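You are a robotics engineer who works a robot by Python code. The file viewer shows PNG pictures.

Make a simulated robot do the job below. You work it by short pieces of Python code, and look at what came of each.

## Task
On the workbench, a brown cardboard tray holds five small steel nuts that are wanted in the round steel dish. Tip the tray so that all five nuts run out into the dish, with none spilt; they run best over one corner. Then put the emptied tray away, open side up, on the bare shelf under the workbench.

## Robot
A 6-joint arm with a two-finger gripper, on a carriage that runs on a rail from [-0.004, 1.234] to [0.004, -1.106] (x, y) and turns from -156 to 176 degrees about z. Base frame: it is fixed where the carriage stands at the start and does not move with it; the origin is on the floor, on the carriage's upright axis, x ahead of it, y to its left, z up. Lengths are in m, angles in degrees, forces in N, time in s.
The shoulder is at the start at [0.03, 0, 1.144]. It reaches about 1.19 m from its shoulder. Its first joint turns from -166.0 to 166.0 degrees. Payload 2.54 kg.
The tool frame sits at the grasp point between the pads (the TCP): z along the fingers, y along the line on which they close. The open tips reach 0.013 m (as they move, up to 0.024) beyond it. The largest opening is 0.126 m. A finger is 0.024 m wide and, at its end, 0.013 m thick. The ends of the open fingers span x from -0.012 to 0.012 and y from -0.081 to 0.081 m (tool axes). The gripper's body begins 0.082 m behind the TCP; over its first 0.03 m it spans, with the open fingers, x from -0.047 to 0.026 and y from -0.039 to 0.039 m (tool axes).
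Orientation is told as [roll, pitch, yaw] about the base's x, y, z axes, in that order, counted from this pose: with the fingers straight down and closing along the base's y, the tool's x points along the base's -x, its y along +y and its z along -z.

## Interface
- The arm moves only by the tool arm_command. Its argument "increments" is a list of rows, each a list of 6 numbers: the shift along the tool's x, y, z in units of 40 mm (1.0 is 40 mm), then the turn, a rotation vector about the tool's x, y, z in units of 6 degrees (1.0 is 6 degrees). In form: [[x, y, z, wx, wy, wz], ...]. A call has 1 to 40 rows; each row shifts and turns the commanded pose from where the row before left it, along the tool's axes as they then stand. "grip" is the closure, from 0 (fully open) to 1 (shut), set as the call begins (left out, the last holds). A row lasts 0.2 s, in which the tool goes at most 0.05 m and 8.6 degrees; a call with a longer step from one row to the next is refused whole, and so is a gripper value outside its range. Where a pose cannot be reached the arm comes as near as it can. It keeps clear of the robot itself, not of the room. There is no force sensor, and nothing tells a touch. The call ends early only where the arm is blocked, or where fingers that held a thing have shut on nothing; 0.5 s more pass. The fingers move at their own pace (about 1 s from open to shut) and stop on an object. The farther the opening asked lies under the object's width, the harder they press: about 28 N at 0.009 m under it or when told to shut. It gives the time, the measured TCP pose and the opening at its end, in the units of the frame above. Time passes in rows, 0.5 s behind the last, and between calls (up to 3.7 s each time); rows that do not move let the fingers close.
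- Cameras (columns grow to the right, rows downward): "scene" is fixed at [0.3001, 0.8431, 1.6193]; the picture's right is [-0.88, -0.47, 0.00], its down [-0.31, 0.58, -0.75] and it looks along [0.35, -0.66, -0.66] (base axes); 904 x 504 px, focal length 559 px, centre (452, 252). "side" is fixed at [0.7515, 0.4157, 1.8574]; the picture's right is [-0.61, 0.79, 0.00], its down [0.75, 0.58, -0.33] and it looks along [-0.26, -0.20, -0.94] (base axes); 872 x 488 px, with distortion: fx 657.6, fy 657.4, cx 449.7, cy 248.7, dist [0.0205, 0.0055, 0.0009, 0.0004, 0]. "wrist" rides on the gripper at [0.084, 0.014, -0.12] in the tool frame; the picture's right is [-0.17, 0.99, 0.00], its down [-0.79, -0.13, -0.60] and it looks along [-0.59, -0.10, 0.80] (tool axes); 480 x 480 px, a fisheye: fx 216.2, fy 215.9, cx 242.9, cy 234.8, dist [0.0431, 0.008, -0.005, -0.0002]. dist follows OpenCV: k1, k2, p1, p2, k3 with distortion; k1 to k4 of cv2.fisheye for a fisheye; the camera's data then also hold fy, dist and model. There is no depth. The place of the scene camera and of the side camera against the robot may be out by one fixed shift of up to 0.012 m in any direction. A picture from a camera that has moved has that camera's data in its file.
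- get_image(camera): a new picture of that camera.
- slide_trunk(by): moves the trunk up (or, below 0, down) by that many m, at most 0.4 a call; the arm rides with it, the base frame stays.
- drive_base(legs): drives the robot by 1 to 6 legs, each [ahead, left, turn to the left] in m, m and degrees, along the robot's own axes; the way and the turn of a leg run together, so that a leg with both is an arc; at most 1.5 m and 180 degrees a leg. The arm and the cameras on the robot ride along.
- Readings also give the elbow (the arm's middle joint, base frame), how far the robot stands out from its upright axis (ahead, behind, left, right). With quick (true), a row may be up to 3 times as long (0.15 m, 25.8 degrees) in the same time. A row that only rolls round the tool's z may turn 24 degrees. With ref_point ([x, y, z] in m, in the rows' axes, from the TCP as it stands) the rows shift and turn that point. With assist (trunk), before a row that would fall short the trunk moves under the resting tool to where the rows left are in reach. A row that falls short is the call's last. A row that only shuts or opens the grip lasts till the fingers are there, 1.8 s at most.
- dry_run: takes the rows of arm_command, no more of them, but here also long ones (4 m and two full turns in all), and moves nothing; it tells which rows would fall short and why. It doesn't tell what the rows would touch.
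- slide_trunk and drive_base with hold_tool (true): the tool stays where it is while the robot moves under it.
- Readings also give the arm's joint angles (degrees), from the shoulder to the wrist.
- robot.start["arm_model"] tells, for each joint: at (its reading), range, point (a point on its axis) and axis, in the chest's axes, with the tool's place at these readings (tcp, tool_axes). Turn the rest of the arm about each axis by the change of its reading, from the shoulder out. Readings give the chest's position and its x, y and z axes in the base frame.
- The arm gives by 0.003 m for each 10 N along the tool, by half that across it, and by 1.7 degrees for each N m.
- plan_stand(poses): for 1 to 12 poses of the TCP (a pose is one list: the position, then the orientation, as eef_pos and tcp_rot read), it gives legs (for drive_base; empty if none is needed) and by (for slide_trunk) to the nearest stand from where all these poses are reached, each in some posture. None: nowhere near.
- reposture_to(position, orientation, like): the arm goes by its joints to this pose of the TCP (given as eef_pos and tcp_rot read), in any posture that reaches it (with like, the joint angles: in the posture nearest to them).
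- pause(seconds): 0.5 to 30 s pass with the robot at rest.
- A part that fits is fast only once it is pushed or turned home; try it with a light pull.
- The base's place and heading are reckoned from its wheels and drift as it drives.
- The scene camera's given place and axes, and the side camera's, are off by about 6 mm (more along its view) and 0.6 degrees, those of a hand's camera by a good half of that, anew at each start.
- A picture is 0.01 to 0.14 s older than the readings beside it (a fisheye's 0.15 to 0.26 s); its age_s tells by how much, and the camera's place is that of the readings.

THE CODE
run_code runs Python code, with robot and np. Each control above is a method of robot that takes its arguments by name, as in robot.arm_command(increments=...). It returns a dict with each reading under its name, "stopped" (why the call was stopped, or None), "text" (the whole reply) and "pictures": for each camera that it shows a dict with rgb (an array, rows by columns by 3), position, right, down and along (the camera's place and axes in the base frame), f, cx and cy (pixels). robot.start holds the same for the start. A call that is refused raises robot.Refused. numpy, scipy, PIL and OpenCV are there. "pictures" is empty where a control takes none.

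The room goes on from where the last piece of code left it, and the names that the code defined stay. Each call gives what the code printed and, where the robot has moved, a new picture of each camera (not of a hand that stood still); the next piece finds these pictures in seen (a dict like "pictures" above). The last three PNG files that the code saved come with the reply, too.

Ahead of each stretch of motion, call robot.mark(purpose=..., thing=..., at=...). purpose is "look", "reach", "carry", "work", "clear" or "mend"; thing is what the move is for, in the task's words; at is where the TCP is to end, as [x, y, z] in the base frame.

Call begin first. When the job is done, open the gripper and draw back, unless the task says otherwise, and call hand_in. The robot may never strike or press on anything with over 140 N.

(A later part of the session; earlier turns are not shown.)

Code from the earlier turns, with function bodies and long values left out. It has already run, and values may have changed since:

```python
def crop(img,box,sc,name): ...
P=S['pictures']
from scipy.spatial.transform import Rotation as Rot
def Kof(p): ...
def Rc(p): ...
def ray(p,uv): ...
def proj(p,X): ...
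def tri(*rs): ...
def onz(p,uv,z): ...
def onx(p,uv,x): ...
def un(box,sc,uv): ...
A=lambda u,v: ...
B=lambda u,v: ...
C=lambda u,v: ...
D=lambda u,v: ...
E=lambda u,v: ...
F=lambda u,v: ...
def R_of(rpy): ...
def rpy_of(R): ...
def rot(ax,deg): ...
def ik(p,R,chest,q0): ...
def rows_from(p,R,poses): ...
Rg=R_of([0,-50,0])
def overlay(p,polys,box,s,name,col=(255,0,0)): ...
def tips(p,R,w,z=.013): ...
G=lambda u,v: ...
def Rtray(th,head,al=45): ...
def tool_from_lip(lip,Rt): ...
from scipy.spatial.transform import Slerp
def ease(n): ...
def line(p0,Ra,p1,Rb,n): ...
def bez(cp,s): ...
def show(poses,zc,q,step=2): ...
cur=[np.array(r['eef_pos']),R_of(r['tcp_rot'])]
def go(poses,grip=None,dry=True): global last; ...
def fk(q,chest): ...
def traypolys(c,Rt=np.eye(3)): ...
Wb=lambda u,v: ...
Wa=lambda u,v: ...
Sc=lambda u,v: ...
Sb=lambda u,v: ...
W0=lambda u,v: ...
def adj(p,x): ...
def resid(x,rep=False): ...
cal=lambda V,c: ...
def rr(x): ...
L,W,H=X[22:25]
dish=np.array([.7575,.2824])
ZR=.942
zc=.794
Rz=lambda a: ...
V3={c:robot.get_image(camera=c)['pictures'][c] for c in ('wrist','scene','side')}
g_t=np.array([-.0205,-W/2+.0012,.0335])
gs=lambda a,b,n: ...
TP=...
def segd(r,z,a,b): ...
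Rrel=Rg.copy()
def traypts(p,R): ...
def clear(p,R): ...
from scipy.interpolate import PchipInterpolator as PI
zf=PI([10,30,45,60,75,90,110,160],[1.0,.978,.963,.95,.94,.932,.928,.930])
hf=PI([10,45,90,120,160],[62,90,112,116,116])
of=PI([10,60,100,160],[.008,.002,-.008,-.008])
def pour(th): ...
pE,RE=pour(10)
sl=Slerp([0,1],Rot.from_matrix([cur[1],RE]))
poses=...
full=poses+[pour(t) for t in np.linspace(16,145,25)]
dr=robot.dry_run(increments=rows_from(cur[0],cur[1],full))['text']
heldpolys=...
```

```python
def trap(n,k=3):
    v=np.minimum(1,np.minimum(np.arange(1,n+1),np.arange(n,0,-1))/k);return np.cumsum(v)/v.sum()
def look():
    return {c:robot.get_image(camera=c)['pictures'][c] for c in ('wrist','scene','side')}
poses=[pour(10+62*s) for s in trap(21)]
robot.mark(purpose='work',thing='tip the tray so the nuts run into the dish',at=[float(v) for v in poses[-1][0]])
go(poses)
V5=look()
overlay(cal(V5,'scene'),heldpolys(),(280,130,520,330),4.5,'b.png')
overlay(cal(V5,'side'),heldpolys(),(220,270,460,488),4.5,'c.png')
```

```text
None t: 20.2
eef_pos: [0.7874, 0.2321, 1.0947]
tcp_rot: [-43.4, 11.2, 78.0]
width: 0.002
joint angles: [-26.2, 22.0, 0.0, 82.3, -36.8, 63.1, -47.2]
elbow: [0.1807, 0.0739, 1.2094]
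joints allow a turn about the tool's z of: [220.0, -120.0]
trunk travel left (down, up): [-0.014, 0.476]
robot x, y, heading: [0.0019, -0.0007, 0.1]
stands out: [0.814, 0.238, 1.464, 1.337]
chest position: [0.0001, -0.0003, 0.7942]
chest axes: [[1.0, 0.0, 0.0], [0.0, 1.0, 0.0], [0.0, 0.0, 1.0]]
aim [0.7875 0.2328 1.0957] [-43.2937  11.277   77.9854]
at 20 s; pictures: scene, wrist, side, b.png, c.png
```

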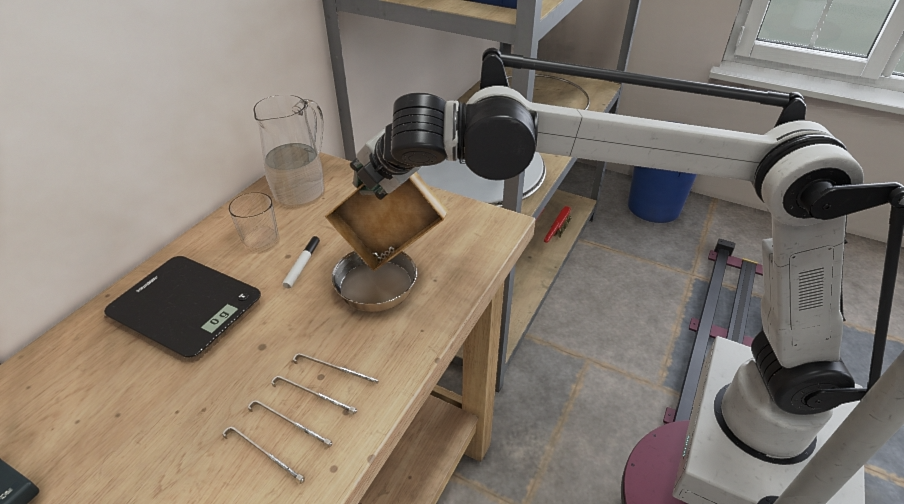

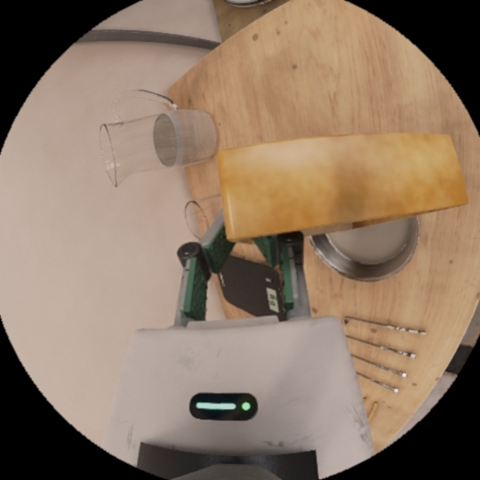

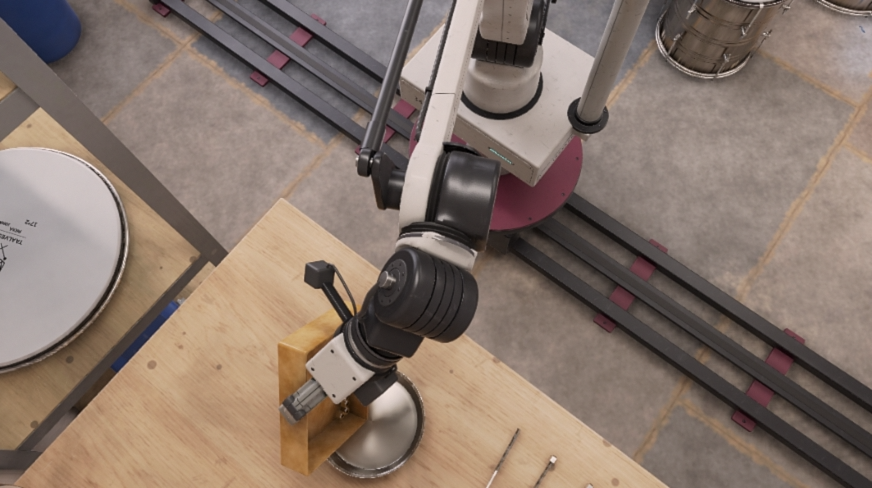

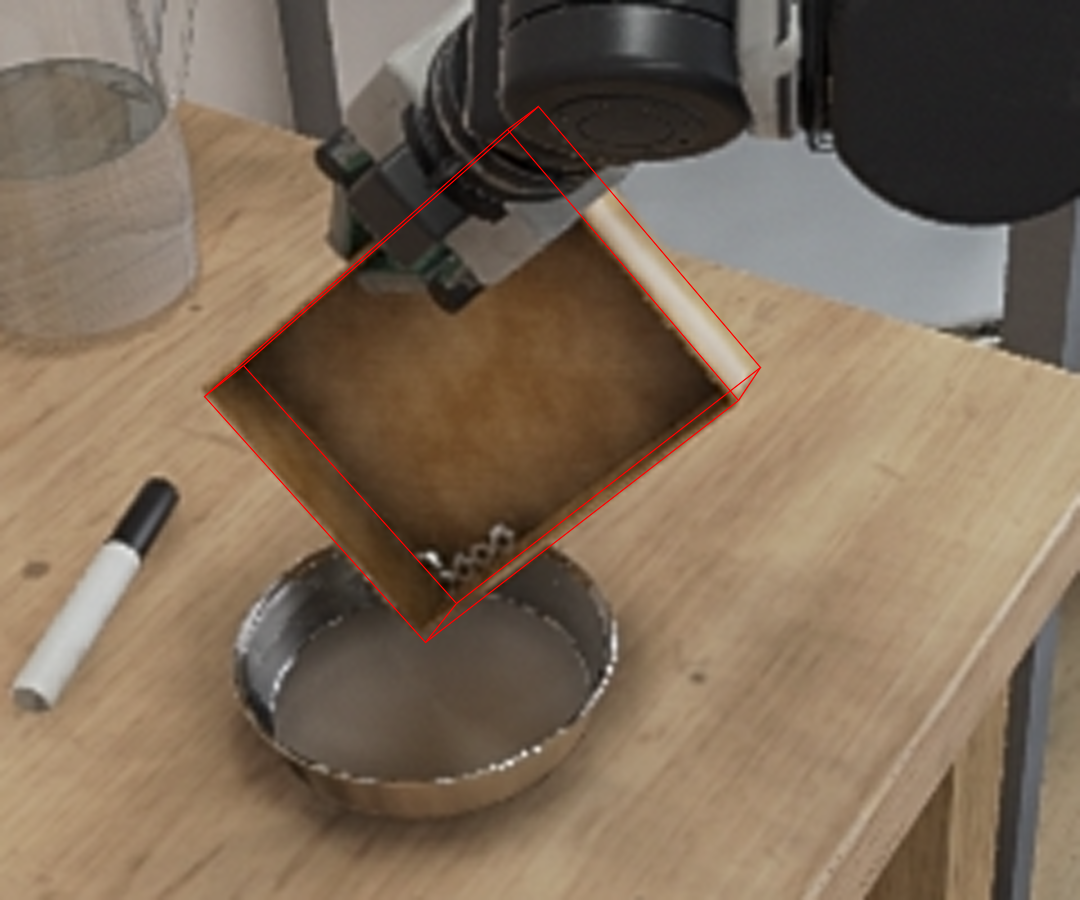

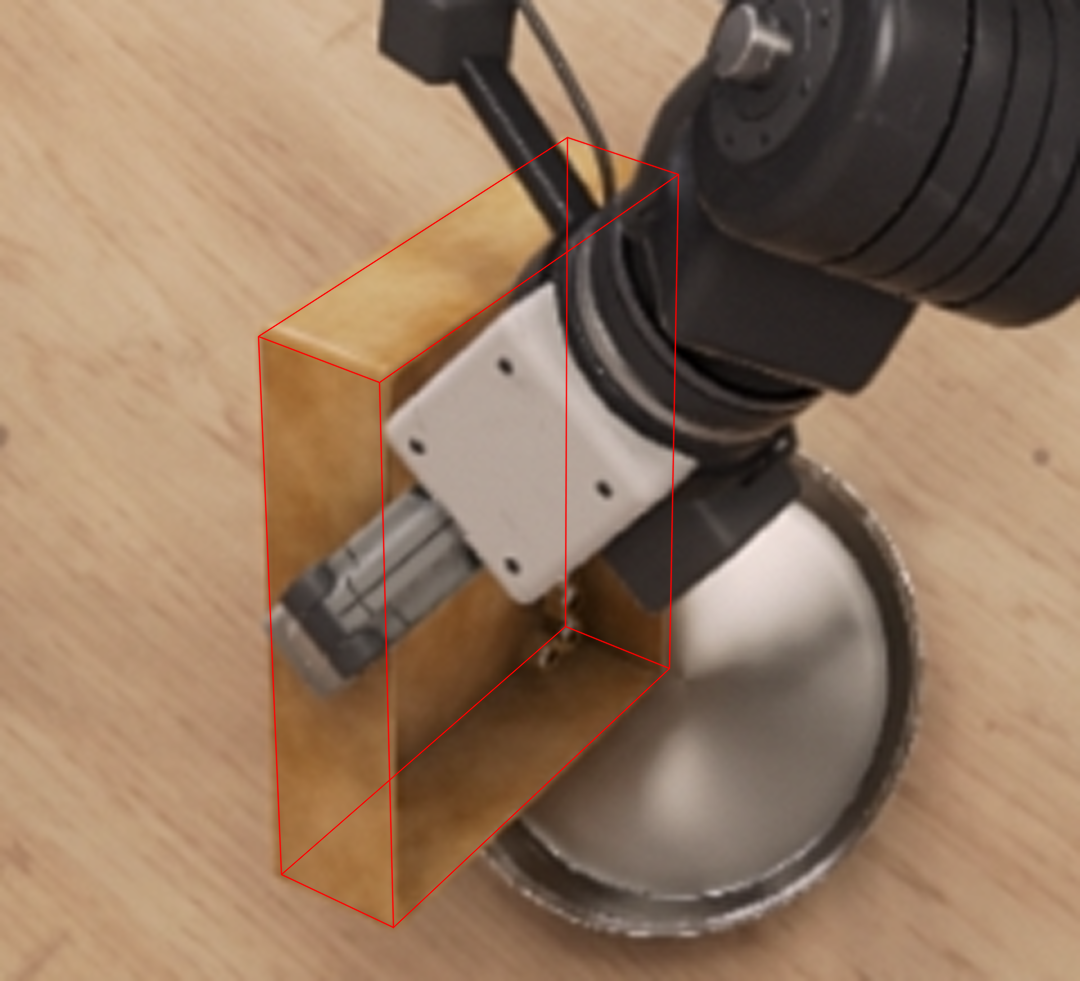

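```python
poses=[pour(72+60*s) for s in trap(26)]
robot.mark(purpose='work',thing='tip the tray so the nuts run into the dish',at=[float(v) for v in poses[-1][0]])
go(poses+[poses[-1]]*2)
V6=look()
crop(V6['wrist']['rgb'],(240,130,480,330),4.5,'a.png')
crop(V6['scene']['rgb'],(280,150,520,350),4.5,'b.png')
crop(V6['side']['rgb'],(260,310,480,488),5,'c.png')
```

```text
None t: 25.9
eef_pos: [0.729, 0.3766, 1.0517]
tcp_rot: [-92.9, 58.1, 56.2]
width: 0.002
joint angles: [-45.1, 29.0, 0.0, 109.8, -91.6, 76.4, -57.9]
elbow: [0.1832, 0.1534, 1.1833]
joints allow a turn about the tool's z of: [230.0, -110.0]
trunk travel left (down, up): [-0.014, 0.476]
robot x, y, heading: [0.0019, -0.0007, 0.1]
stands out: [0.758, 0.238, 1.464, 1.337]
chest position: [0.0001, -0.0003, 0.7942]
chest axes: [[1.0, 0.0, 0.0], [0.0, 1.0, 0.0], [0.0, 0.0, 1.0]]
aim [0.7286 0.3773 1.0526] [-93.0029  58.2506  56.2576]
at 26 s; pictures: scene, wrist, side, a.png, b.png, c.png
```

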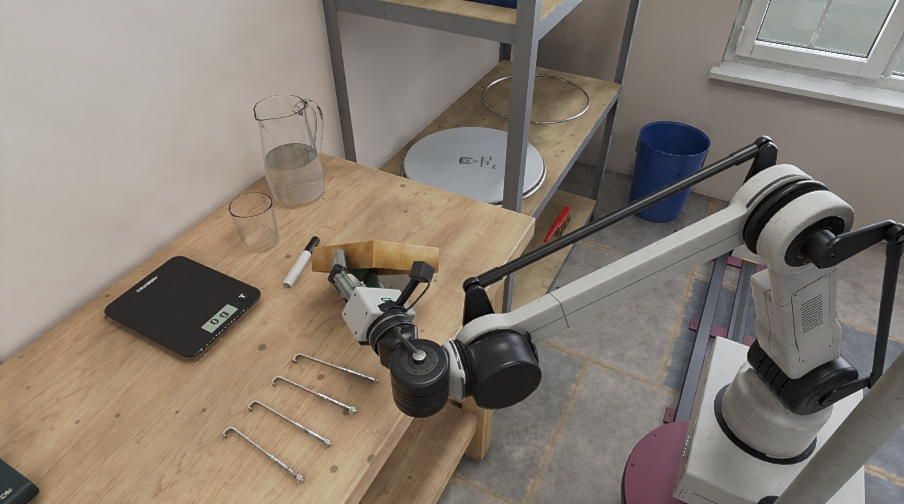

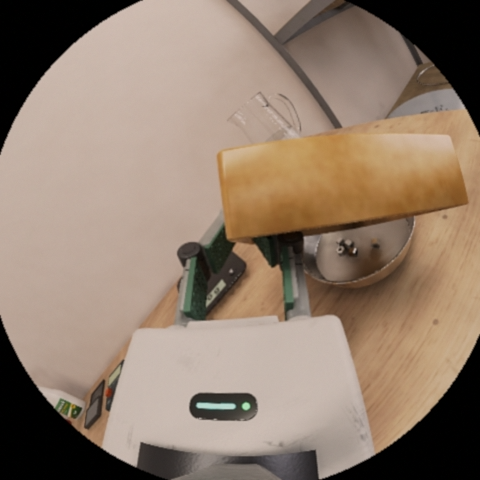

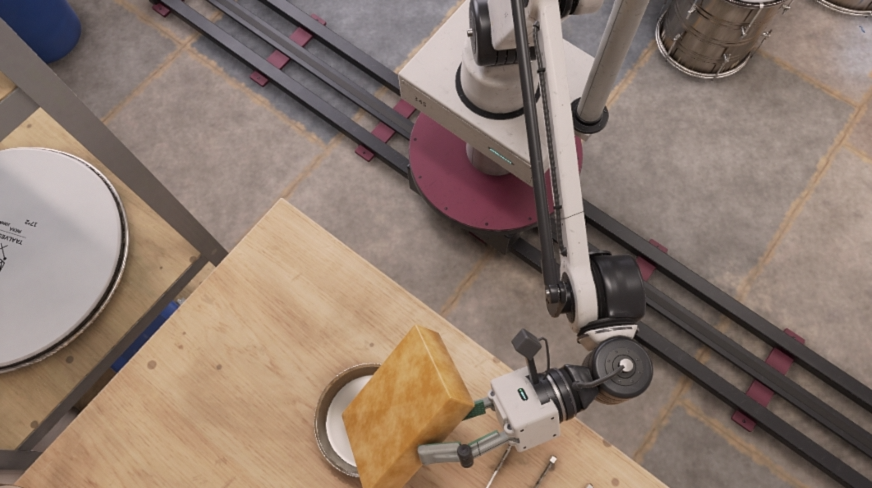

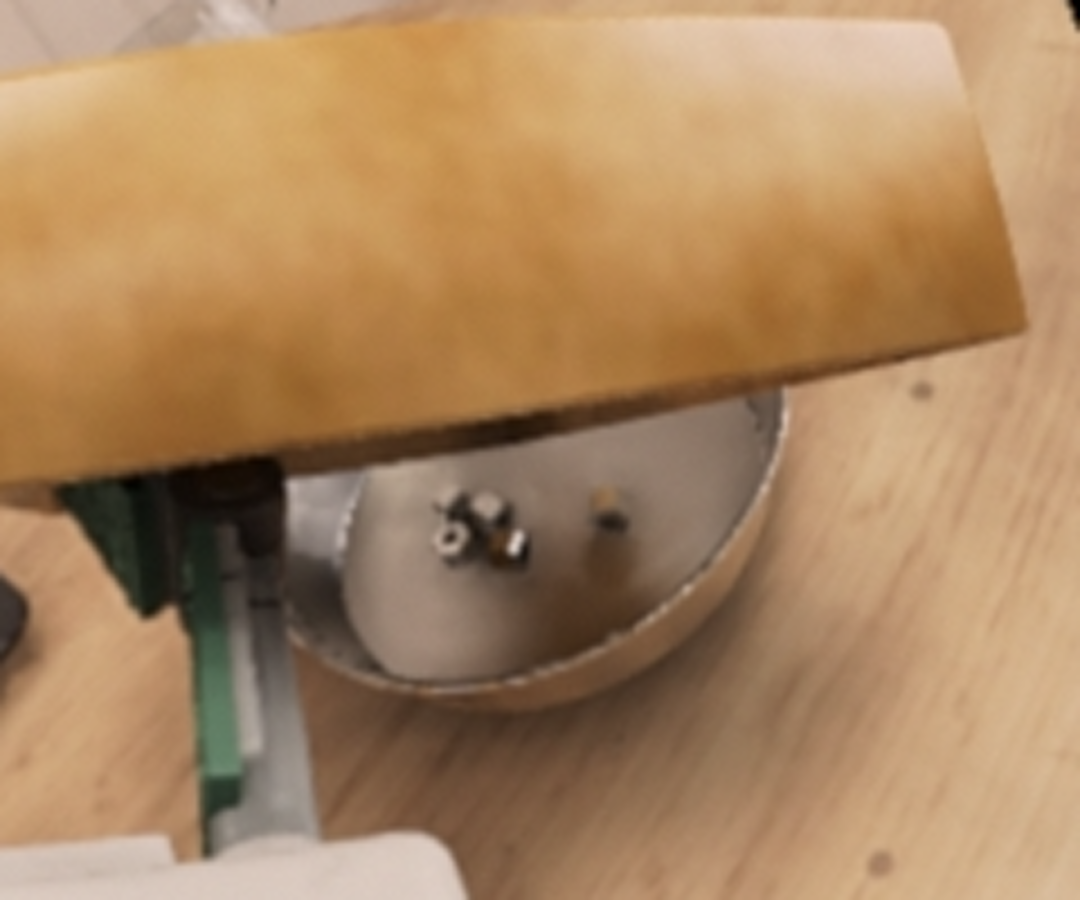

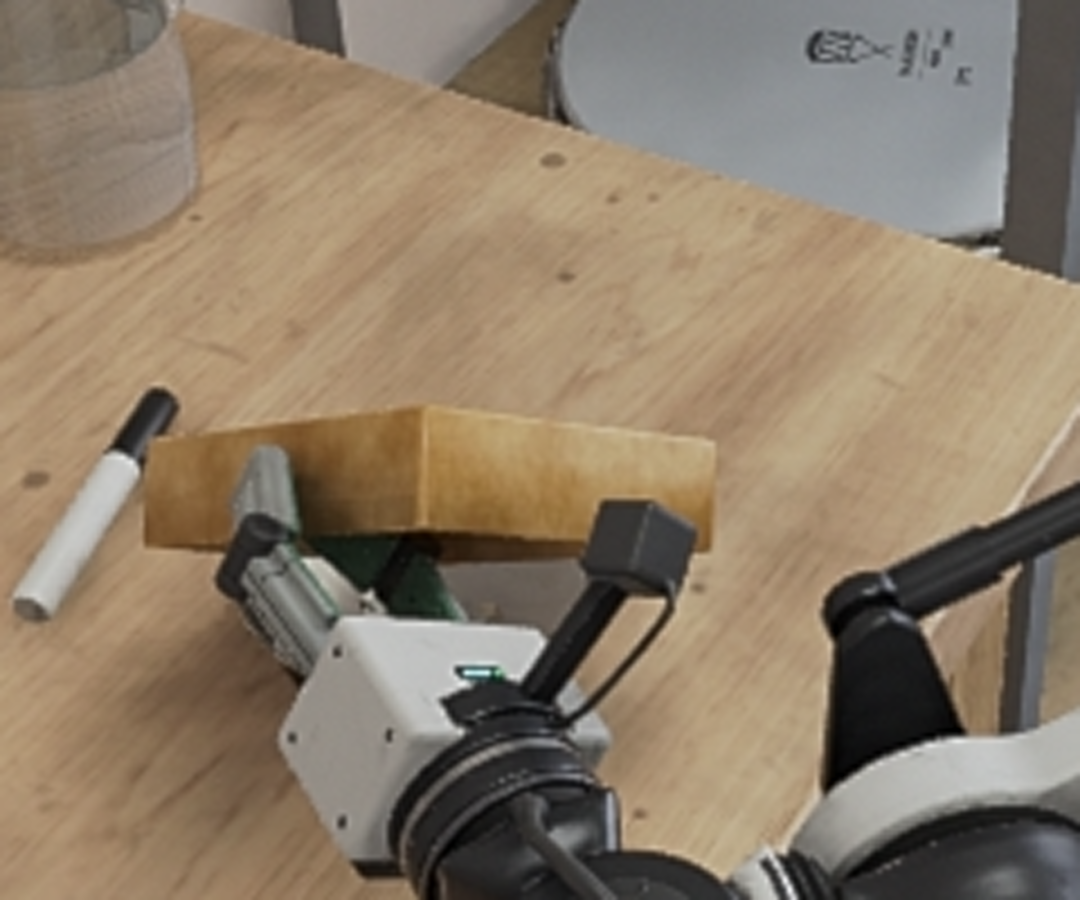

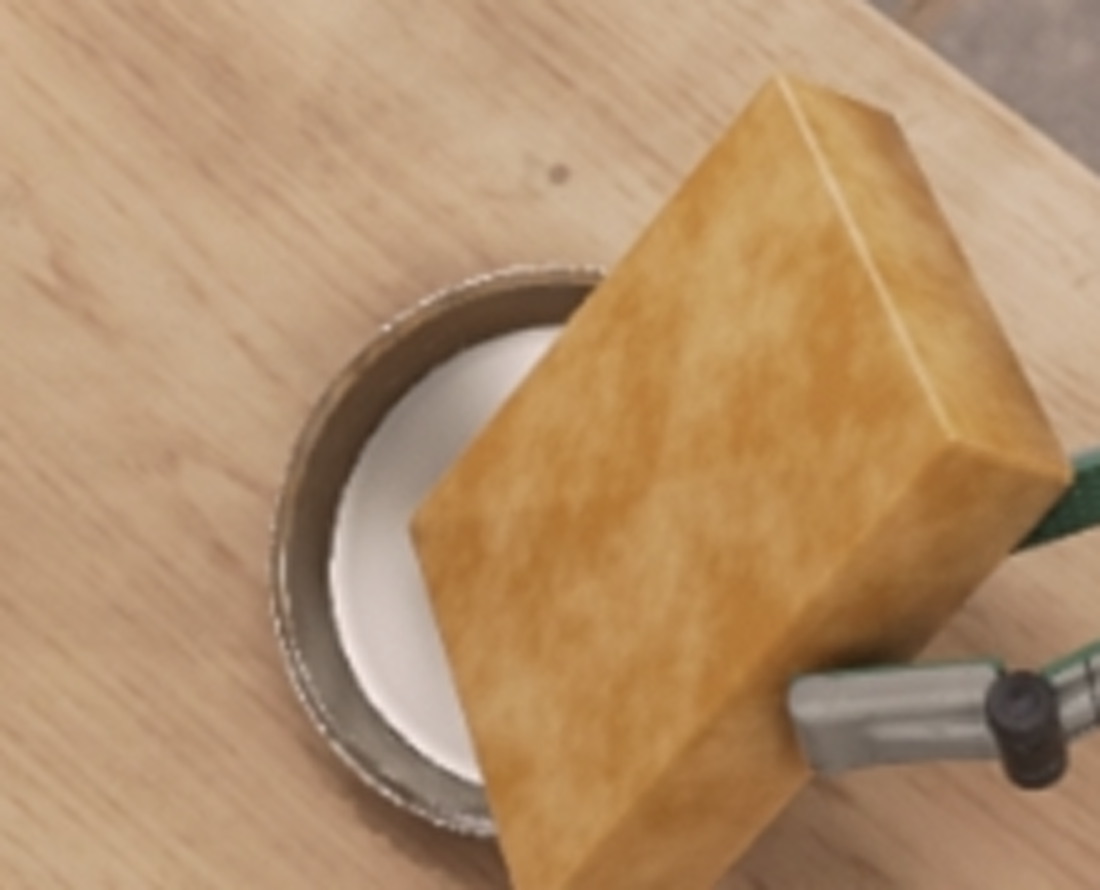

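```python
im=np.mean([robot.get_image(camera='wrist')['pictures']['wrist']['rgb'] for i in range(4)],axis=0).astype(np.uint8)
crop(im,(325,225,395,270),14,'a.png')
def pose_w(j1,r,zw,yaw):
    R=Rz(yaw)@Rg;w=np.array([.03+r*np.cos(np.radians(j1)),r*np.sin(np.radians(j1)),zw]);return w+.2358*R[:,2],R
for j1 in (50,54,57,60):
    ps=[pose_w(45,.55,1.2,50),pose_w(j1,.5,1.15,55),pose_w(j1,.52,1.0,55),pose_w(j1,.58,.85,55),pose_w(j1,.65,.7,50),pose_w(j1-4,.67,.6,35),pose_w(40,.68,.53,0),pose_w(40,.68,.46,0)]
    print(j1,robot.dry_run(increments=rows_from(cur[0],cur[1],ps))['text'])
    print([round(traypts(*x)[:,0].max(),3) for x in ps])
print('mast',tri(ray(cal(V6,'side'),(589,115)),ray(cal(P,'scene'),(880,410))),onz(cal(V6,'side'),(589,115),.794-.178))
crop(V5['wrist']['rgb'],(360,280,480,440),6,'b.png')
```

```text
50 would fall short: row 1, 2, 3, 4, 5 (row 1: the arm would meet the robot's body; short by 0.14 m and 76.0 degrees; another posture of the arm reaches the last pose; with assist the robot looks for a place from which the rows are in reach)
[np.float64(0.603), np.float64(0.516), np.float64(0.529), np.float64(0.567), np.float64(0.632), np.float64(0.73), np.float64(0.836), np.float64(0.836)]
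54 would fall short: row 1, 2, 3, 4, 5, 6 (row 1: the arm would meet the robot's body; short by 0.14 m and 76.0 degrees; another posture of the arm reaches the last pose; with assist the robot looks for a place from which the rows are in reach)
[np.float64(0.603), np.float64(0.488), np.float64(0.5), np.float64(0.535), np.float64(0.596), np.float64(0.695), np.float64(0.836), np.float64(0.836)]
57 would fall short: row 1, 2, 3, 4, 5, 6 (row 1: the arm would meet the robot's body; short by 0.14 m and 76.0 degrees; another posture of the arm reaches the last pose; with assist the robot looks for a place from which the rows are in reach)
[np.float64(0.603), np.float64(0.467), np.float64(0.478), np.float64(0.51), np.float64(0.568), np.float64(0.667), np.float64(0.836), np.float64(0.836)]
60 would fall short: row 1, 2, 3, 4, 5, 6 (row 1: the arm would meet the robot's body; short by 0.14 m and 76.0 degrees; another posture of the arm reaches the last pose; with assist the robot looks for a place from which the rows are in reach)
[np.float64(0.603), np.float64(0.445), np.float64(0.455), np.float64(0.485), np.float64(0.539), np.float64(0.639), np.float64(0.836), np.float64(0.836)]
mast (array([0.0734, 0.2328, 0.9293]), [0.0919, 0.0919]) [-0.0129  0.2019  0.616 ]
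at 26 s; pictures: scene, wrist, side, a.png, b.png
```

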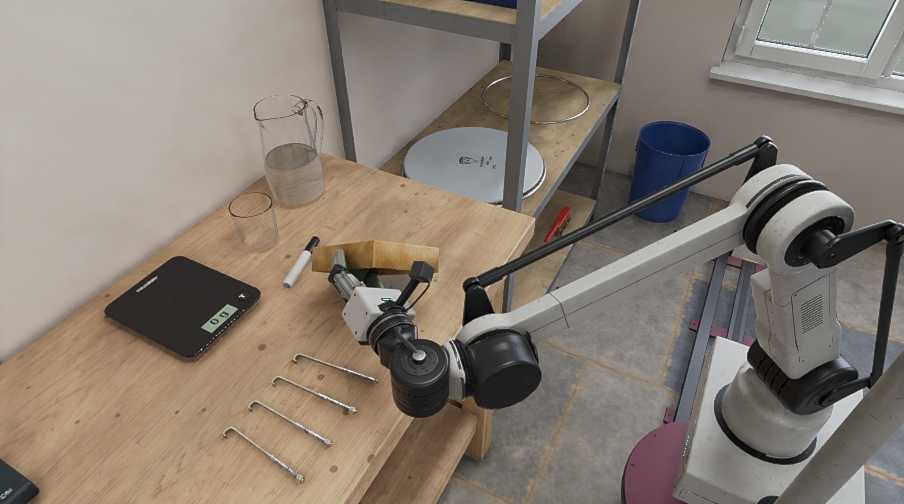

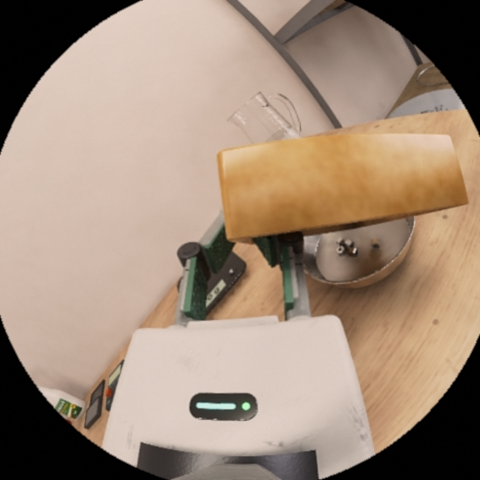

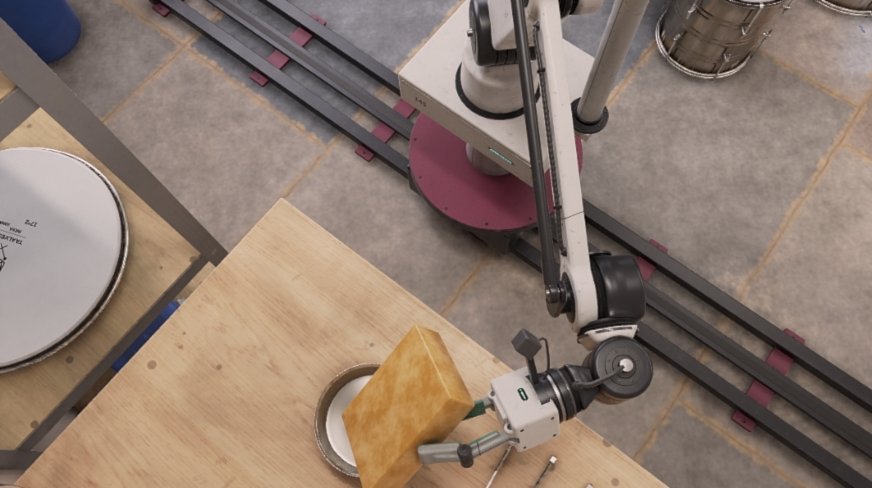

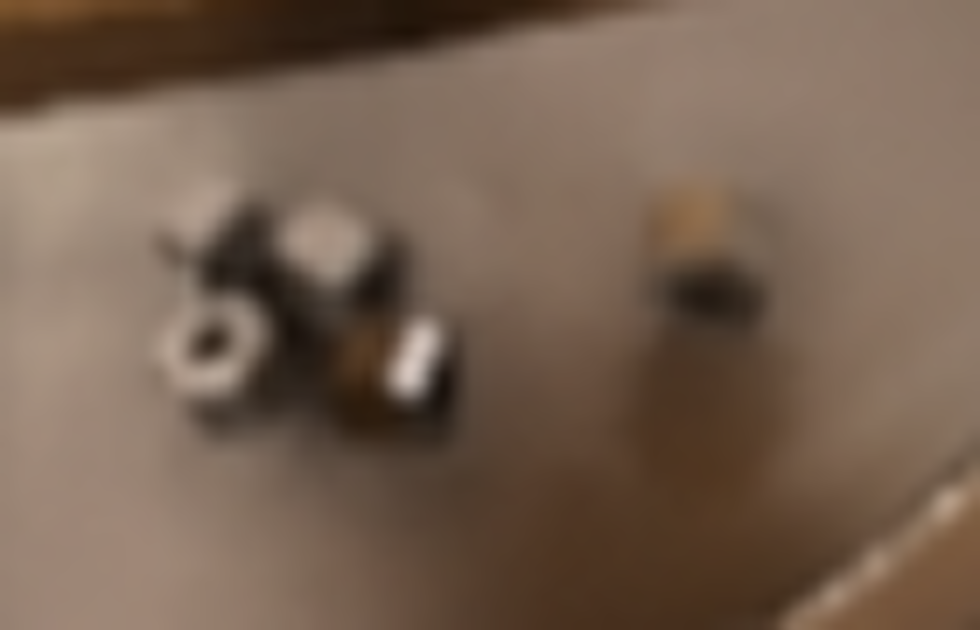

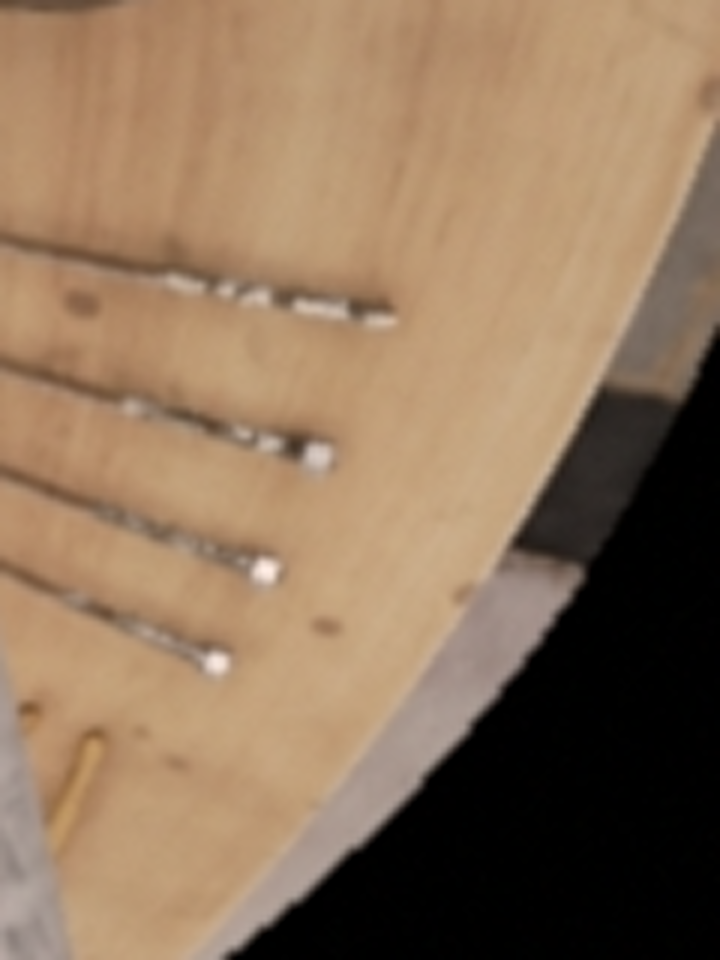

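```python
qn,_=ik(cur[0],cur[1],[0,0,zc],last['joint angles']);print(qn)
CH=[0,0,zc]
def qof(j1,r,zw,yaw,seed=None):
    return ik(*pose_w(j1,r,zw,yaw),CH,[-j1,30,0,125,0,40,0] if seed is None else seed)[0]
def jline(qs,n):
    out=[]
    for a,b in zip(qs[:-1],qs[1:]):
        out+=[fk(a+(b-a)*s,CH)[:2] for s in np.arange(1,n+1)/n]
    return out
for j1 in (46,49,52,55):
    qs=[qn,qof(43,.5,1.2,55),qof(j1,.45,1.12,65),qof(j1,.48,1.0,70),qof(j1,.56,.85,75),qof(j1,.63,.7,75),qof(j1-2,.66,.6,45),qof(40,.68,.53,0)]
    print(j1,robot.dry_run(increments=rows_from(cur[0],cur[1],jline(qs,5)))['text'])
    print([round(traypts(*fk(q,CH)[:2])[:,0].max(),3) for q in qs]);
print(np.array(qs).round(0))
print('drum',[onz(cal(P,'side'),q,0) for q in [(657,35),(680,70),(715,78),(750,60)]])
```

```text
[-45.1372  28.8758   0.     109.7582 -91.6257  76.3307 -57.9015]
46 every row is in reach
[np.float64(0.828), np.float64(0.56), np.float64(0.464), np.float64(0.462), np.float64(0.494), np.float64(0.543), np.float64(0.707), np.float64(0.836)]
49 would fall short: row 16, 17, 18, 19, 20, 21, 22, 23, 24, 25, 26, 27, 28, 29, 30, 31, 32, 33, 34, 35 (row 16: the arm would meet the robot's body; short by 0.005 m and 0.0 degrees; another posture of the arm reaches the last pose; with assist the robot looks for a place from which the rows are in reach)
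[np.float64(0.828), np.float64(0.56), np.float64(0.447), np.float64(0.444), np.float64(0.472), np.float64(0.518), np.float64(0.683), np.float64(0.836)]
52 would fall short: row 16, 17, 18, 19, 20, 21, 22, 23, 24, 25, 26, 27, 28, 29, 30, 31, 32, 33, 34, 35 (row 16: the arm would meet the robot's body; short by 0.013 m and 0.0 degrees; another posture of the arm reaches the last pose; with assist the robot looks for a place from which the rows are in reach)
[np.float64(0.828), np.float64(0.56), np.float64(0.429), np.float64(0.424), np.float64(0.45), np.float64(0.493), np.float64(0.657), np.float64(0.836)]
55 would fall short: row 16, 17, 18, 19, 20, 21, 22, 23, 24, 25, 26, 27, 28, 29, 30, 31, 32, 33, 34, 35 (row 16: the arm would meet the robot's body; short by 0.017 m and 1.0 degrees; another posture of the arm reaches the last pose; with assist the robot looks for a place from which the rows are in reach)
[np.float64(0.828), np.float64(0.56), np.float64(0.41), np.float64(0.404), np.float64(0.426), np.float64(0.466), np.float64(0.63), np.float64(0.836)]
[[-45.  29.   0. 110. -92.  76. -58.]
 [-43.  -1.   0.  96.  14.  41. -18.]
 [-55.  -6.   0. 107.  12.  41. -15.]
 [-55.   6.   0. 125.  17.  42. -23.]
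 [-55.  29.   0. 144.  22.  44. -30.]
 [-55.  52.   0. 154.  22.  44. -30.]
 [-53.  65.   0. 158.  -9.  41.  12.]
 [-40.  74.   0. 159. -37.  54.  53.]]
drum [array([-0.7846,  0.1067,  0.    ]), array([-0.7137,  0.2392, -0.    ]), array([-0.7564,  0.3453,  0.    ]), array([-0.8857,  0.401 ,  0.    ])]
at 26 s; pictures: scene, wrist, side
```

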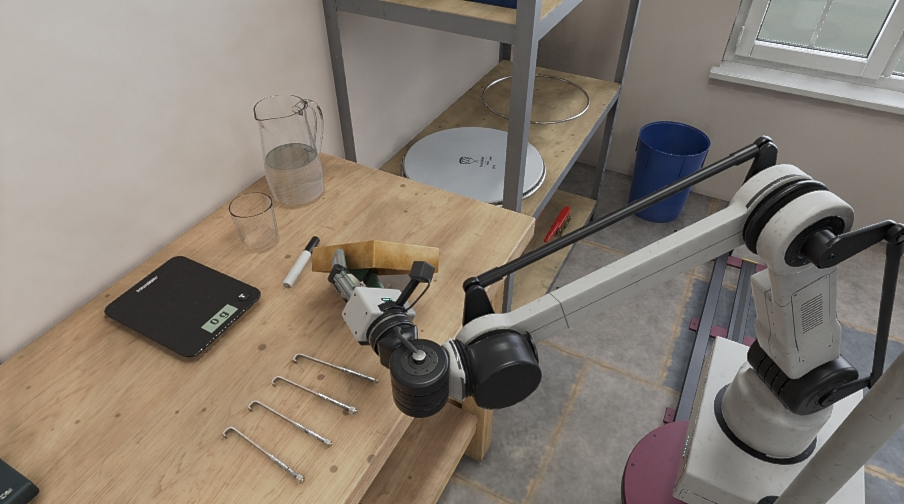

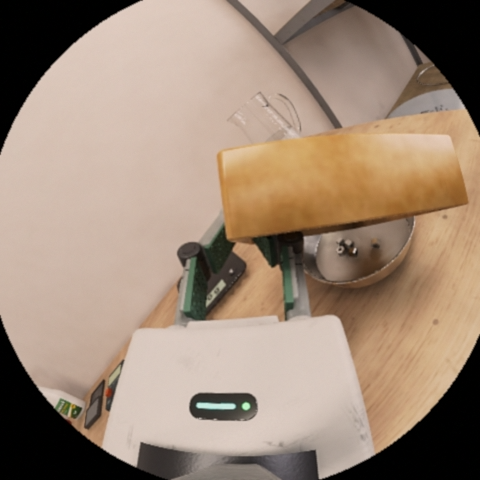

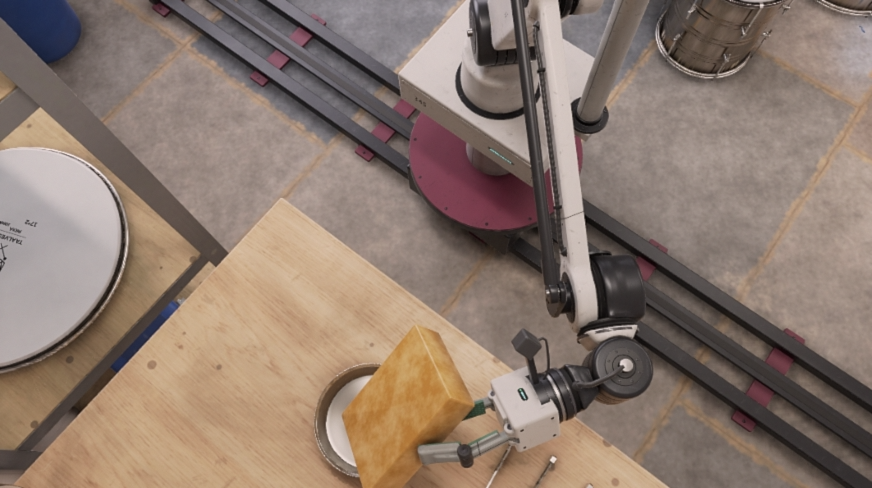

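```python
p1,R1=pour(124);q1=ik(p1+[-.01,-.01,.045],R1,CH,qn)[0]
qa=qof(44,.47,1.17,55)
qmid=(q1+qa)/2
pm_,Rm_,_=fk(qmid,CH);qmid=ik(pm_+[0,0,.035],Rm_,CH,qmid)[0]
WP=[qn,q1,qmid,qa,qof(44.5,.47,1.02,62),qof(44.5,.52,.85,64),qof(44.5,.585,.70,58),qof(43.5,.63,.61,38)]
def timed(WP,dp=.045,da=7.5,k=3,nmax=40):
    PS=[fk(q,CH)[:2] for q in WP]
    def dist(a,b): return np.hypot(np.linalg.norm(a[0]-b[0])/dp,np.degrees(Rot.from_matrix(a[1].T@b[1]).magnitude())/da)
    u=np.r_[0,np.cumsum([dist(a,b) for a,b in zip(PS[:-1],PS[1:])])]
    f=PI(u,np.array(WP));uu=np.linspace(0,u[-1],400);FP=[fk(f(x),CH)[:2] for x in uu]
    s=np.r_[0,np.cumsum([dist(a,b) for a,b in zip(FP[:-1],FP[1:])])]
    n=min(nmax,int(np.ceil(s[-1]+k-1)))
    return [fk(f(np.interp(t*s[-1],s,uu)),CH)[:2] for t in trap(n,k)]
poses=timed(WP)
rw=np.array(rows_from(cur[0],cur[1],poses));print(len(poses),np.linalg.norm(rw[:,:3],axis=1).max()*.04,np.linalg.norm(rw[:,3:],axis=1).max()*6)
def benchclear(Q):
    dx=np.maximum(0,.575-Q[:,0]);dz=np.maximum(0,np.maximum(Q[:,2]-.91,.68-Q[:,2]));return np.hypot(dx,dz).min()
for i,(p,R) in enumerate(poses):
    Q=traypts(p,R);r_=np.linalg.norm(Q[:,:2]-dish,axis=1)
    print(i,p.round(3),'dish',round(segd(r_,Q[:,2],(.063,.905),(.074,ZR)).min(),3),'low',round(Q[:,2].min(),3),'bench',round(benchclear(Q),3),'wrist',round(benchclear(np.array([p-.236*R[:,2]])),3),'tilt',round(np.degrees(np.arccos((R@Rrel.T)[2,2].clip(-1,1)))))
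print(robot.dry_run(increments=rw.tolist())['text'])
```

```text
38 0.044318667400599136 7.05355230618194
0 [0.73  0.373 1.065] dish 0.038 low 0.938 bench 0.028 wrist 0.159 tilt 131
1 [0.731 0.363 1.089] dish 0.05 low 0.958 bench 0.048 wrist 0.19 tilt 128
2 [0.725 0.35  1.111] dish 0.058 low 0.971 bench 0.061 wrist 0.231 tilt 123
3 [0.714 0.347 1.105] dish 0.042 low 0.957 bench 0.047 wrist 0.25 tilt 116
4 [0.703 0.348 1.097] dish 0.02 low 0.941 bench 0.031 wrist 0.265 tilt 109
5 [0.693 0.353 1.087] dish 0.0 low 0.926 bench 0.016 wrist 0.276 tilt 103
6 [0.682 0.359 1.076] dish 0.0 low 0.913 bench 0.003 wrist 0.286 tilt 96
7 [0.671 0.367 1.067] dish 0.012 low 0.902 bench 0.0 wrist 0.294 tilt 89
8 [0.659 0.376 1.058] dish 0.039 low 0.891 bench 0.0 wrist 0.3 tilt 82
9 [0.646 0.386 1.049] dish 0.063 low 0.882 bench 0.0 wrist 0.306 tilt 76
10 [0.632 0.395 1.042] dish 0.085 low 0.877 bench 0.0 wrist 0.312 tilt 69
11 [0.617 0.404 1.036] dish 0.102 low 0.876 bench 0.0 wrist 0.317 tilt 63
12 [0.601 0.413 1.032] dish 0.119 low 0.878 bench 0.0 wrist 0.322 tilt 56
13 [0.585 0.421 1.029] dish 0.136 low 0.883 bench 0.0 wrist 0.326 tilt 49
14 [0.569 0.429 1.026] dish 0.154 low 0.892 bench 0.008 wrist 0.33 tilt 43
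15 [0.553 0.437 1.025] dish 0.172 low 0.903 bench 0.025 wrist 0.333 tilt 36
16 [0.538 0.444 1.025] dish 0.19 low 0.917 bench 0.042 wrist 0.336 tilt 30
17 [0.522 0.451 1.025] dish 0.209 low 0.932 bench 0.058 wrist 0.338 tilt 23
18 [0.507 0.458 1.025] dish 0.227 low 0.949 bench 0.07 wrist 0.339 tilt 16
19 [0.492 0.464 1.025] dish 0.246 low 0.966 bench 0.079 wrist 0.339 tilt 10
20 [0.478 0.471 1.022] dish 0.264 low 0.982 bench 0.085 wrist 0.336 tilt 3
21 [0.467 0.48  0.997] dish 0.278 low 0.964 bench 0.073 wrist 0.316 tilt 1
22 [0.461 0.485 0.956] dish 0.284 low 0.922 bench 0.06 wrist 0.285 tilt 1
23 [0.455 0.488 0.914] dish 0.29 low 0.88 bench 0.067 wrist 0.26 tilt 0
24 [0.45  0.489 0.871] dish 0.301 low 0.838 bench 0.075 wrist 0.238 tilt 0
25 [0.452 0.494 0.827] dish 0.313 low 0.794 bench 0.075 wrist 0.217 tilt 0
26 [0.458 0.503 0.785] dish 0.323 low 0.751 bench 0.069 wrist 0.199 tilt 0
27 [0.468 0.514 0.743] dish 0.337 low 0.709 bench 0.06 wrist 0.187 tilt 0
28 [0.479 0.526 0.702] dish 0.355 low 0.668 bench 0.049 wrist 0.175 tilt 0
29 [0.493 0.538 0.662] dish 0.375 low 0.628 bench 0.037 wrist 0.163 tilt 0
30 [0.509 0.547 0.622] dish 0.398 low 0.588 bench 0.056 wrist 0.151 tilt 0
31 [0.525 0.555 0.583] dish 0.422 low 0.55 bench 0.092 wrist 0.14 tilt 0
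32 [0.544 0.564 0.547] dish 0.446 low 0.513 bench 0.129 wrist 0.127 tilt 0
33 [0.566 0.567 0.516] dish 0.466 low 0.481 bench 0.16 wrist 0.115 tilt 0
34 [0.587 0.563 0.49 ] dish 0.48 low 0.456 bench 0.185 wrist 0.11 tilt 1
35 [0.608 0.555 0.471] dish 0.49 low 0.437 bench 0.204 wrist 0.111 tilt 1
36 [0.622 0.549 0.462] dish 0.493 low 0.428 bench 0.213 wrist 0.112 tilt 0
37 [0.629 0.545 0.458] dish 0.494 low 0.425 bench 0.217 wrist 0.112 tilt 0
every row is in reach
at 26 s; pictures: scene, wrist, side
```

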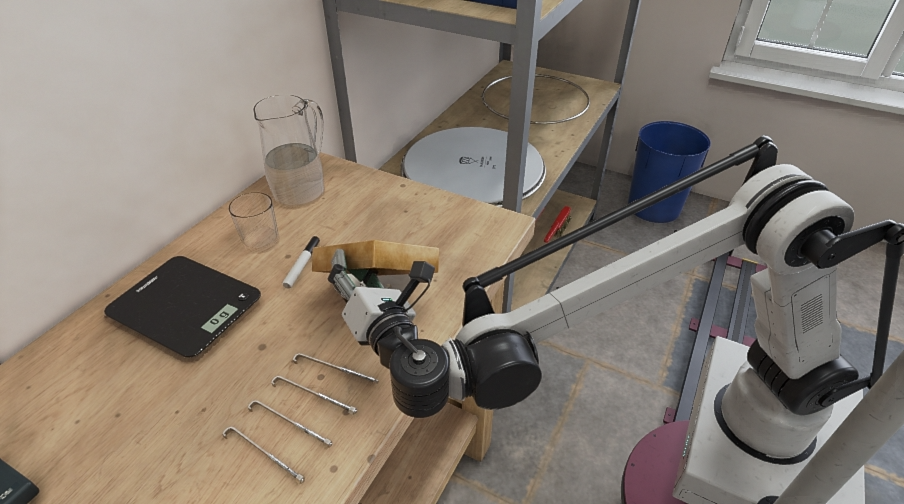

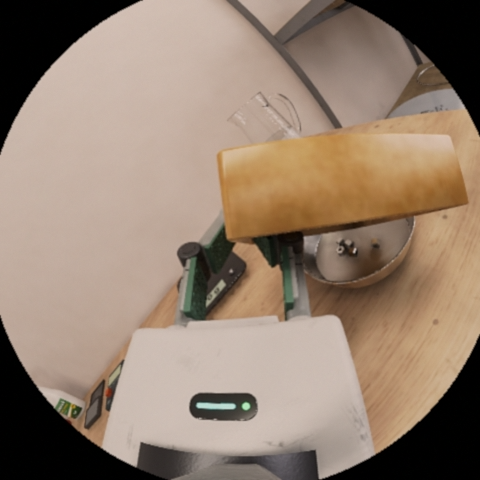

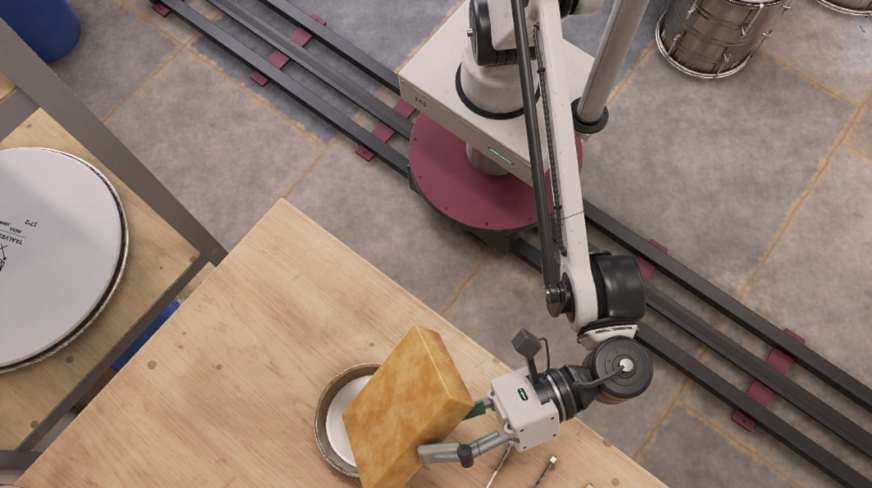

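```python
qa=qof(44,.46,1.16,57)
def raised(s,low):
    q=qn+(qa-qn)*s;p,R,_=fk(q,CH);p=p+[0,0,low-traypts(p,R)[:,2].min()];return ik(p,R,CH,q)[0]
WP=[qn]+[raised(s,lo) for s,lo in [(.05,.957),(.13,.982),(.25,.99),(.4,.988),(.55,.98),(.7,.975),(.85,.975)]]+[qa,qof(44.5,.46,1.02,63),qof(44.5,.51,.85,65),qof(44.5,.555,.75,65),qof(44.5,.595,.67,63)]
poses=timed(WP)
rw=np.array(rows_from(cur[0],cur[1],poses));print(len(poses),np.linalg.norm(rw[:,:3],axis=1).max()*.04,np.linalg.norm(rw[:,3:],axis=1).max()*6)
for i,(p,R) in enumerate(poses):
    Q=traypts(p,R);r_=np.linalg.norm(Q[:,:2]-dish,axis=1)
    print(i,p.round(3),'dish',round(segd(r_,Q[:,2],(.063,.905),(.074,ZR)).min(),3),'low',round(Q[:,2].min(),3),'xmax',round(Q[:,0].max(),3),'bench',round(benchclear(Q),3),'tilt',round(np.degrees(np.arccos((R@Rrel.T)[2,2].clip(-1,1)))))
print(np.array(WP).round(0))
print(robot.dry_run(increments=rw.tolist())['text'])
```

```text
35 0.04379951419920717 6.9624028907399325
0 [0.728 0.377 1.064] dish 0.037 low 0.937 xmax 0.827 bench 0.027 tilt 131
1 [0.726 0.376 1.085] dish 0.049 low 0.952 xmax 0.824 bench 0.042 tilt 127
2 [0.721 0.375 1.112] dish 0.059 low 0.97 xmax 0.819 bench 0.06 tilt 122
3 [0.714 0.375 1.132] dish 0.056 low 0.982 xmax 0.81 bench 0.072 tilt 116
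4 [0.705 0.376 1.144] dish 0.048 low 0.988 xmax 0.799 bench 0.078 tilt 109
5 [0.695 0.379 1.151] dish 0.05 low 0.99 xmax 0.785 bench 0.08 tilt 102
6 [0.682 0.383 1.155] dish 0.053 low 0.991 xmax 0.77 bench 0.081 tilt 95
7 [0.669 0.388 1.158] dish 0.062 low 0.993 xmax 0.753 bench 0.083 tilt 88
8 [0.655 0.394 1.156] dish 0.083 low 0.988 xmax 0.736 bench 0.078 tilt 82
9 [0.64  0.401 1.15 ] dish 0.11 low 0.983 xmax 0.717 bench 0.073 tilt 75
10 [0.624 0.408 1.145] dish 0.139 low 0.98 xmax 0.699 bench 0.07 tilt 68
11 [0.608 0.415 1.14 ] dish 0.165 low 0.98 xmax 0.679 bench 0.07 tilt 62
12 [0.592 0.422 1.133] dish 0.185 low 0.979 xmax 0.66 bench 0.07 tilt 55
13 [0.576 0.429 1.122] dish 0.197 low 0.977 xmax 0.642 bench 0.074 tilt 49
14 [0.56  0.436 1.11 ] dish 0.205 low 0.975 xmax 0.624 bench 0.083 tilt 43
15 [0.544 0.443 1.099] dish 0.215 low 0.975 xmax 0.606 bench 0.094 tilt 36
16 [0.528 0.449 1.085] dish 0.224 low 0.975 xmax 0.589 bench 0.1 tilt 30
17 [0.513 0.454 1.071] dish 0.233 low 0.975 xmax 0.572 bench 0.103 tilt 24
18 [0.499 0.46  1.057] dish 0.244 low 0.976 xmax 0.557 bench 0.101 tilt 18
19 [0.485 0.465 1.046] dish 0.257 low 0.982 xmax 0.543 bench 0.1 tilt 11
20 [0.472 0.469 1.032] dish 0.269 low 0.985 xmax 0.53 bench 0.097 tilt 5
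21 [0.459 0.471 1.007] dish 0.28 low 0.973 xmax 0.517 bench 0.086 tilt 0
22 [0.451 0.475 0.966] dish 0.287 low 0.932 xmax 0.507 bench 0.073 tilt 1
23 [0.446 0.48  0.925] dish 0.294 low 0.891 xmax 0.498 bench 0.077 tilt 1
24 [0.441 0.483 0.883] dish 0.303 low 0.849 xmax 0.49 bench 0.085 tilt 0
25 [0.441 0.486 0.84 ] dish 0.315 low 0.806 xmax 0.488 bench 0.087 tilt 0
26 [0.446 0.495 0.797] dish 0.325 low 0.764 xmax 0.493 bench 0.082 tilt 0
27 [0.455 0.505 0.756] dish 0.337 low 0.722 xmax 0.501 bench 0.074 tilt 0
28 [0.466 0.517 0.715] dish 0.353 low 0.681 xmax 0.511 bench 0.064 tilt 0
29 [0.477 0.528 0.674] dish 0.373 low 0.641 xmax 0.522 bench 0.053 tilt 0
30 [0.49  0.54  0.634] dish 0.395 low 0.601 xmax 0.535 bench 0.057 tilt 0
31 [0.504 0.554 0.595] dish 0.421 low 0.561 xmax 0.549 bench 0.085 tilt 0
32 [0.519 0.566 0.556] dish 0.447 low 0.523 xmax 0.565 bench 0.12 tilt 0
33 [0.53  0.574 0.531] dish 0.465 low 0.497 xmax 0.578 bench 0.145 tilt 0
34 [0.536 0.578 0.518] dish 0.475 low 0.485 xmax 0.585 bench 0.157 tilt 0
[[-45.  29.   0. 110. -92.  76. -58.]
 [-45.  25.   0. 103. -86.  75. -56.]
 [-45.  22.   0.  94. -78.  72. -53.]
 [-45.  18.   0.  87. -65.  68. -48.]
 [-45.  13.   0.  81. -49.  62. -43.]
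 [-45.   9.   0.  80. -33.  57. -37.]
 [-44.   3.   0.  84. -17.  52. -31.]
 [-44.  -2.   0.  91.  -1.  47. -25.]
 [-44.  -6.   0. 101.  15.  42. -20.]
 [-44.   1.   0. 122.  21.  43. -27.]
 [-44.  25.   0. 148.  23.  44. -30.]
 [-45.  41.   0. 157.  23.  44. -30.]
 [-44.  54.   0. 161.  21.  43. -27.]]
every row is in reach
at 26 s; pictures: scene, wrist, side
```

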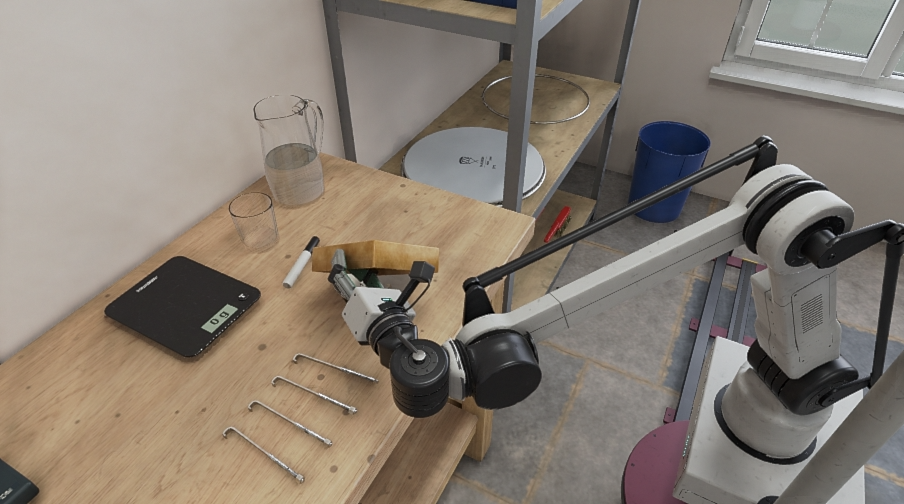

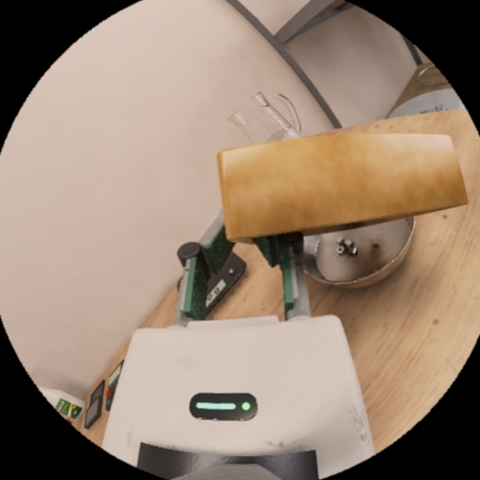

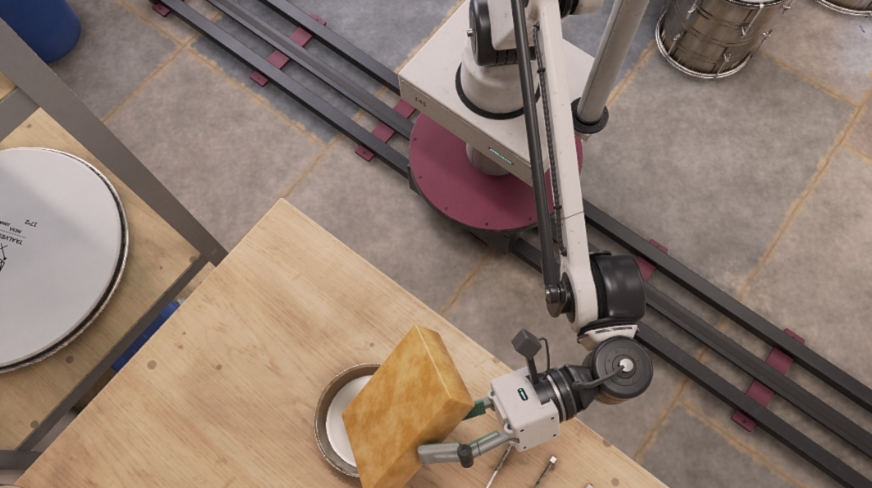

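```python
robot.mark(purpose='carry',thing='emptied tray to the shelf under the workbench',at=[.747,.434,.335])
go(poses,dry=False)
V7=look()
crop(V7['wrist']['rgb'],(0,0,480,480),2.5,'a.png')
crop(V7['scene']['rgb'],(320,230,440,330),8,'b.png')
crop(V7['side']['rgb'],(300,350,440,488),7,'c.png')
```

```text
None t: 33.4
eef_pos: [0.5367, 0.5777, 0.5163]
tcp_rot: [-0.4, -49.8, 63.5]
width: 0.002
joint angles: [-44.4, 53.7, 0.0, 160.8, 20.5, 43.6, -27.7]
elbow: [0.2867, 0.251, 1.0569]
joints allow a turn about the tool's z of: [200.0, -140.0]
trunk travel left (down, up): [-0.014, 0.476]
robot x, y, heading: [0.0019, -0.0007, 0.1]
stands out: [0.566, 0.238, 1.464, 1.337]
chest position: [0.0001, -0.0003, 0.7942]
chest axes: [[1.0, 0.0, 0.0], [0.0, 1.0, 0.0], [0.0, 0.0, 1.0]]
aim [0.5364 0.578  0.5184] [  0. -50.  63.]
at 33 s; pictures: scene, wrist, side, a.png, b.png, c.png
```

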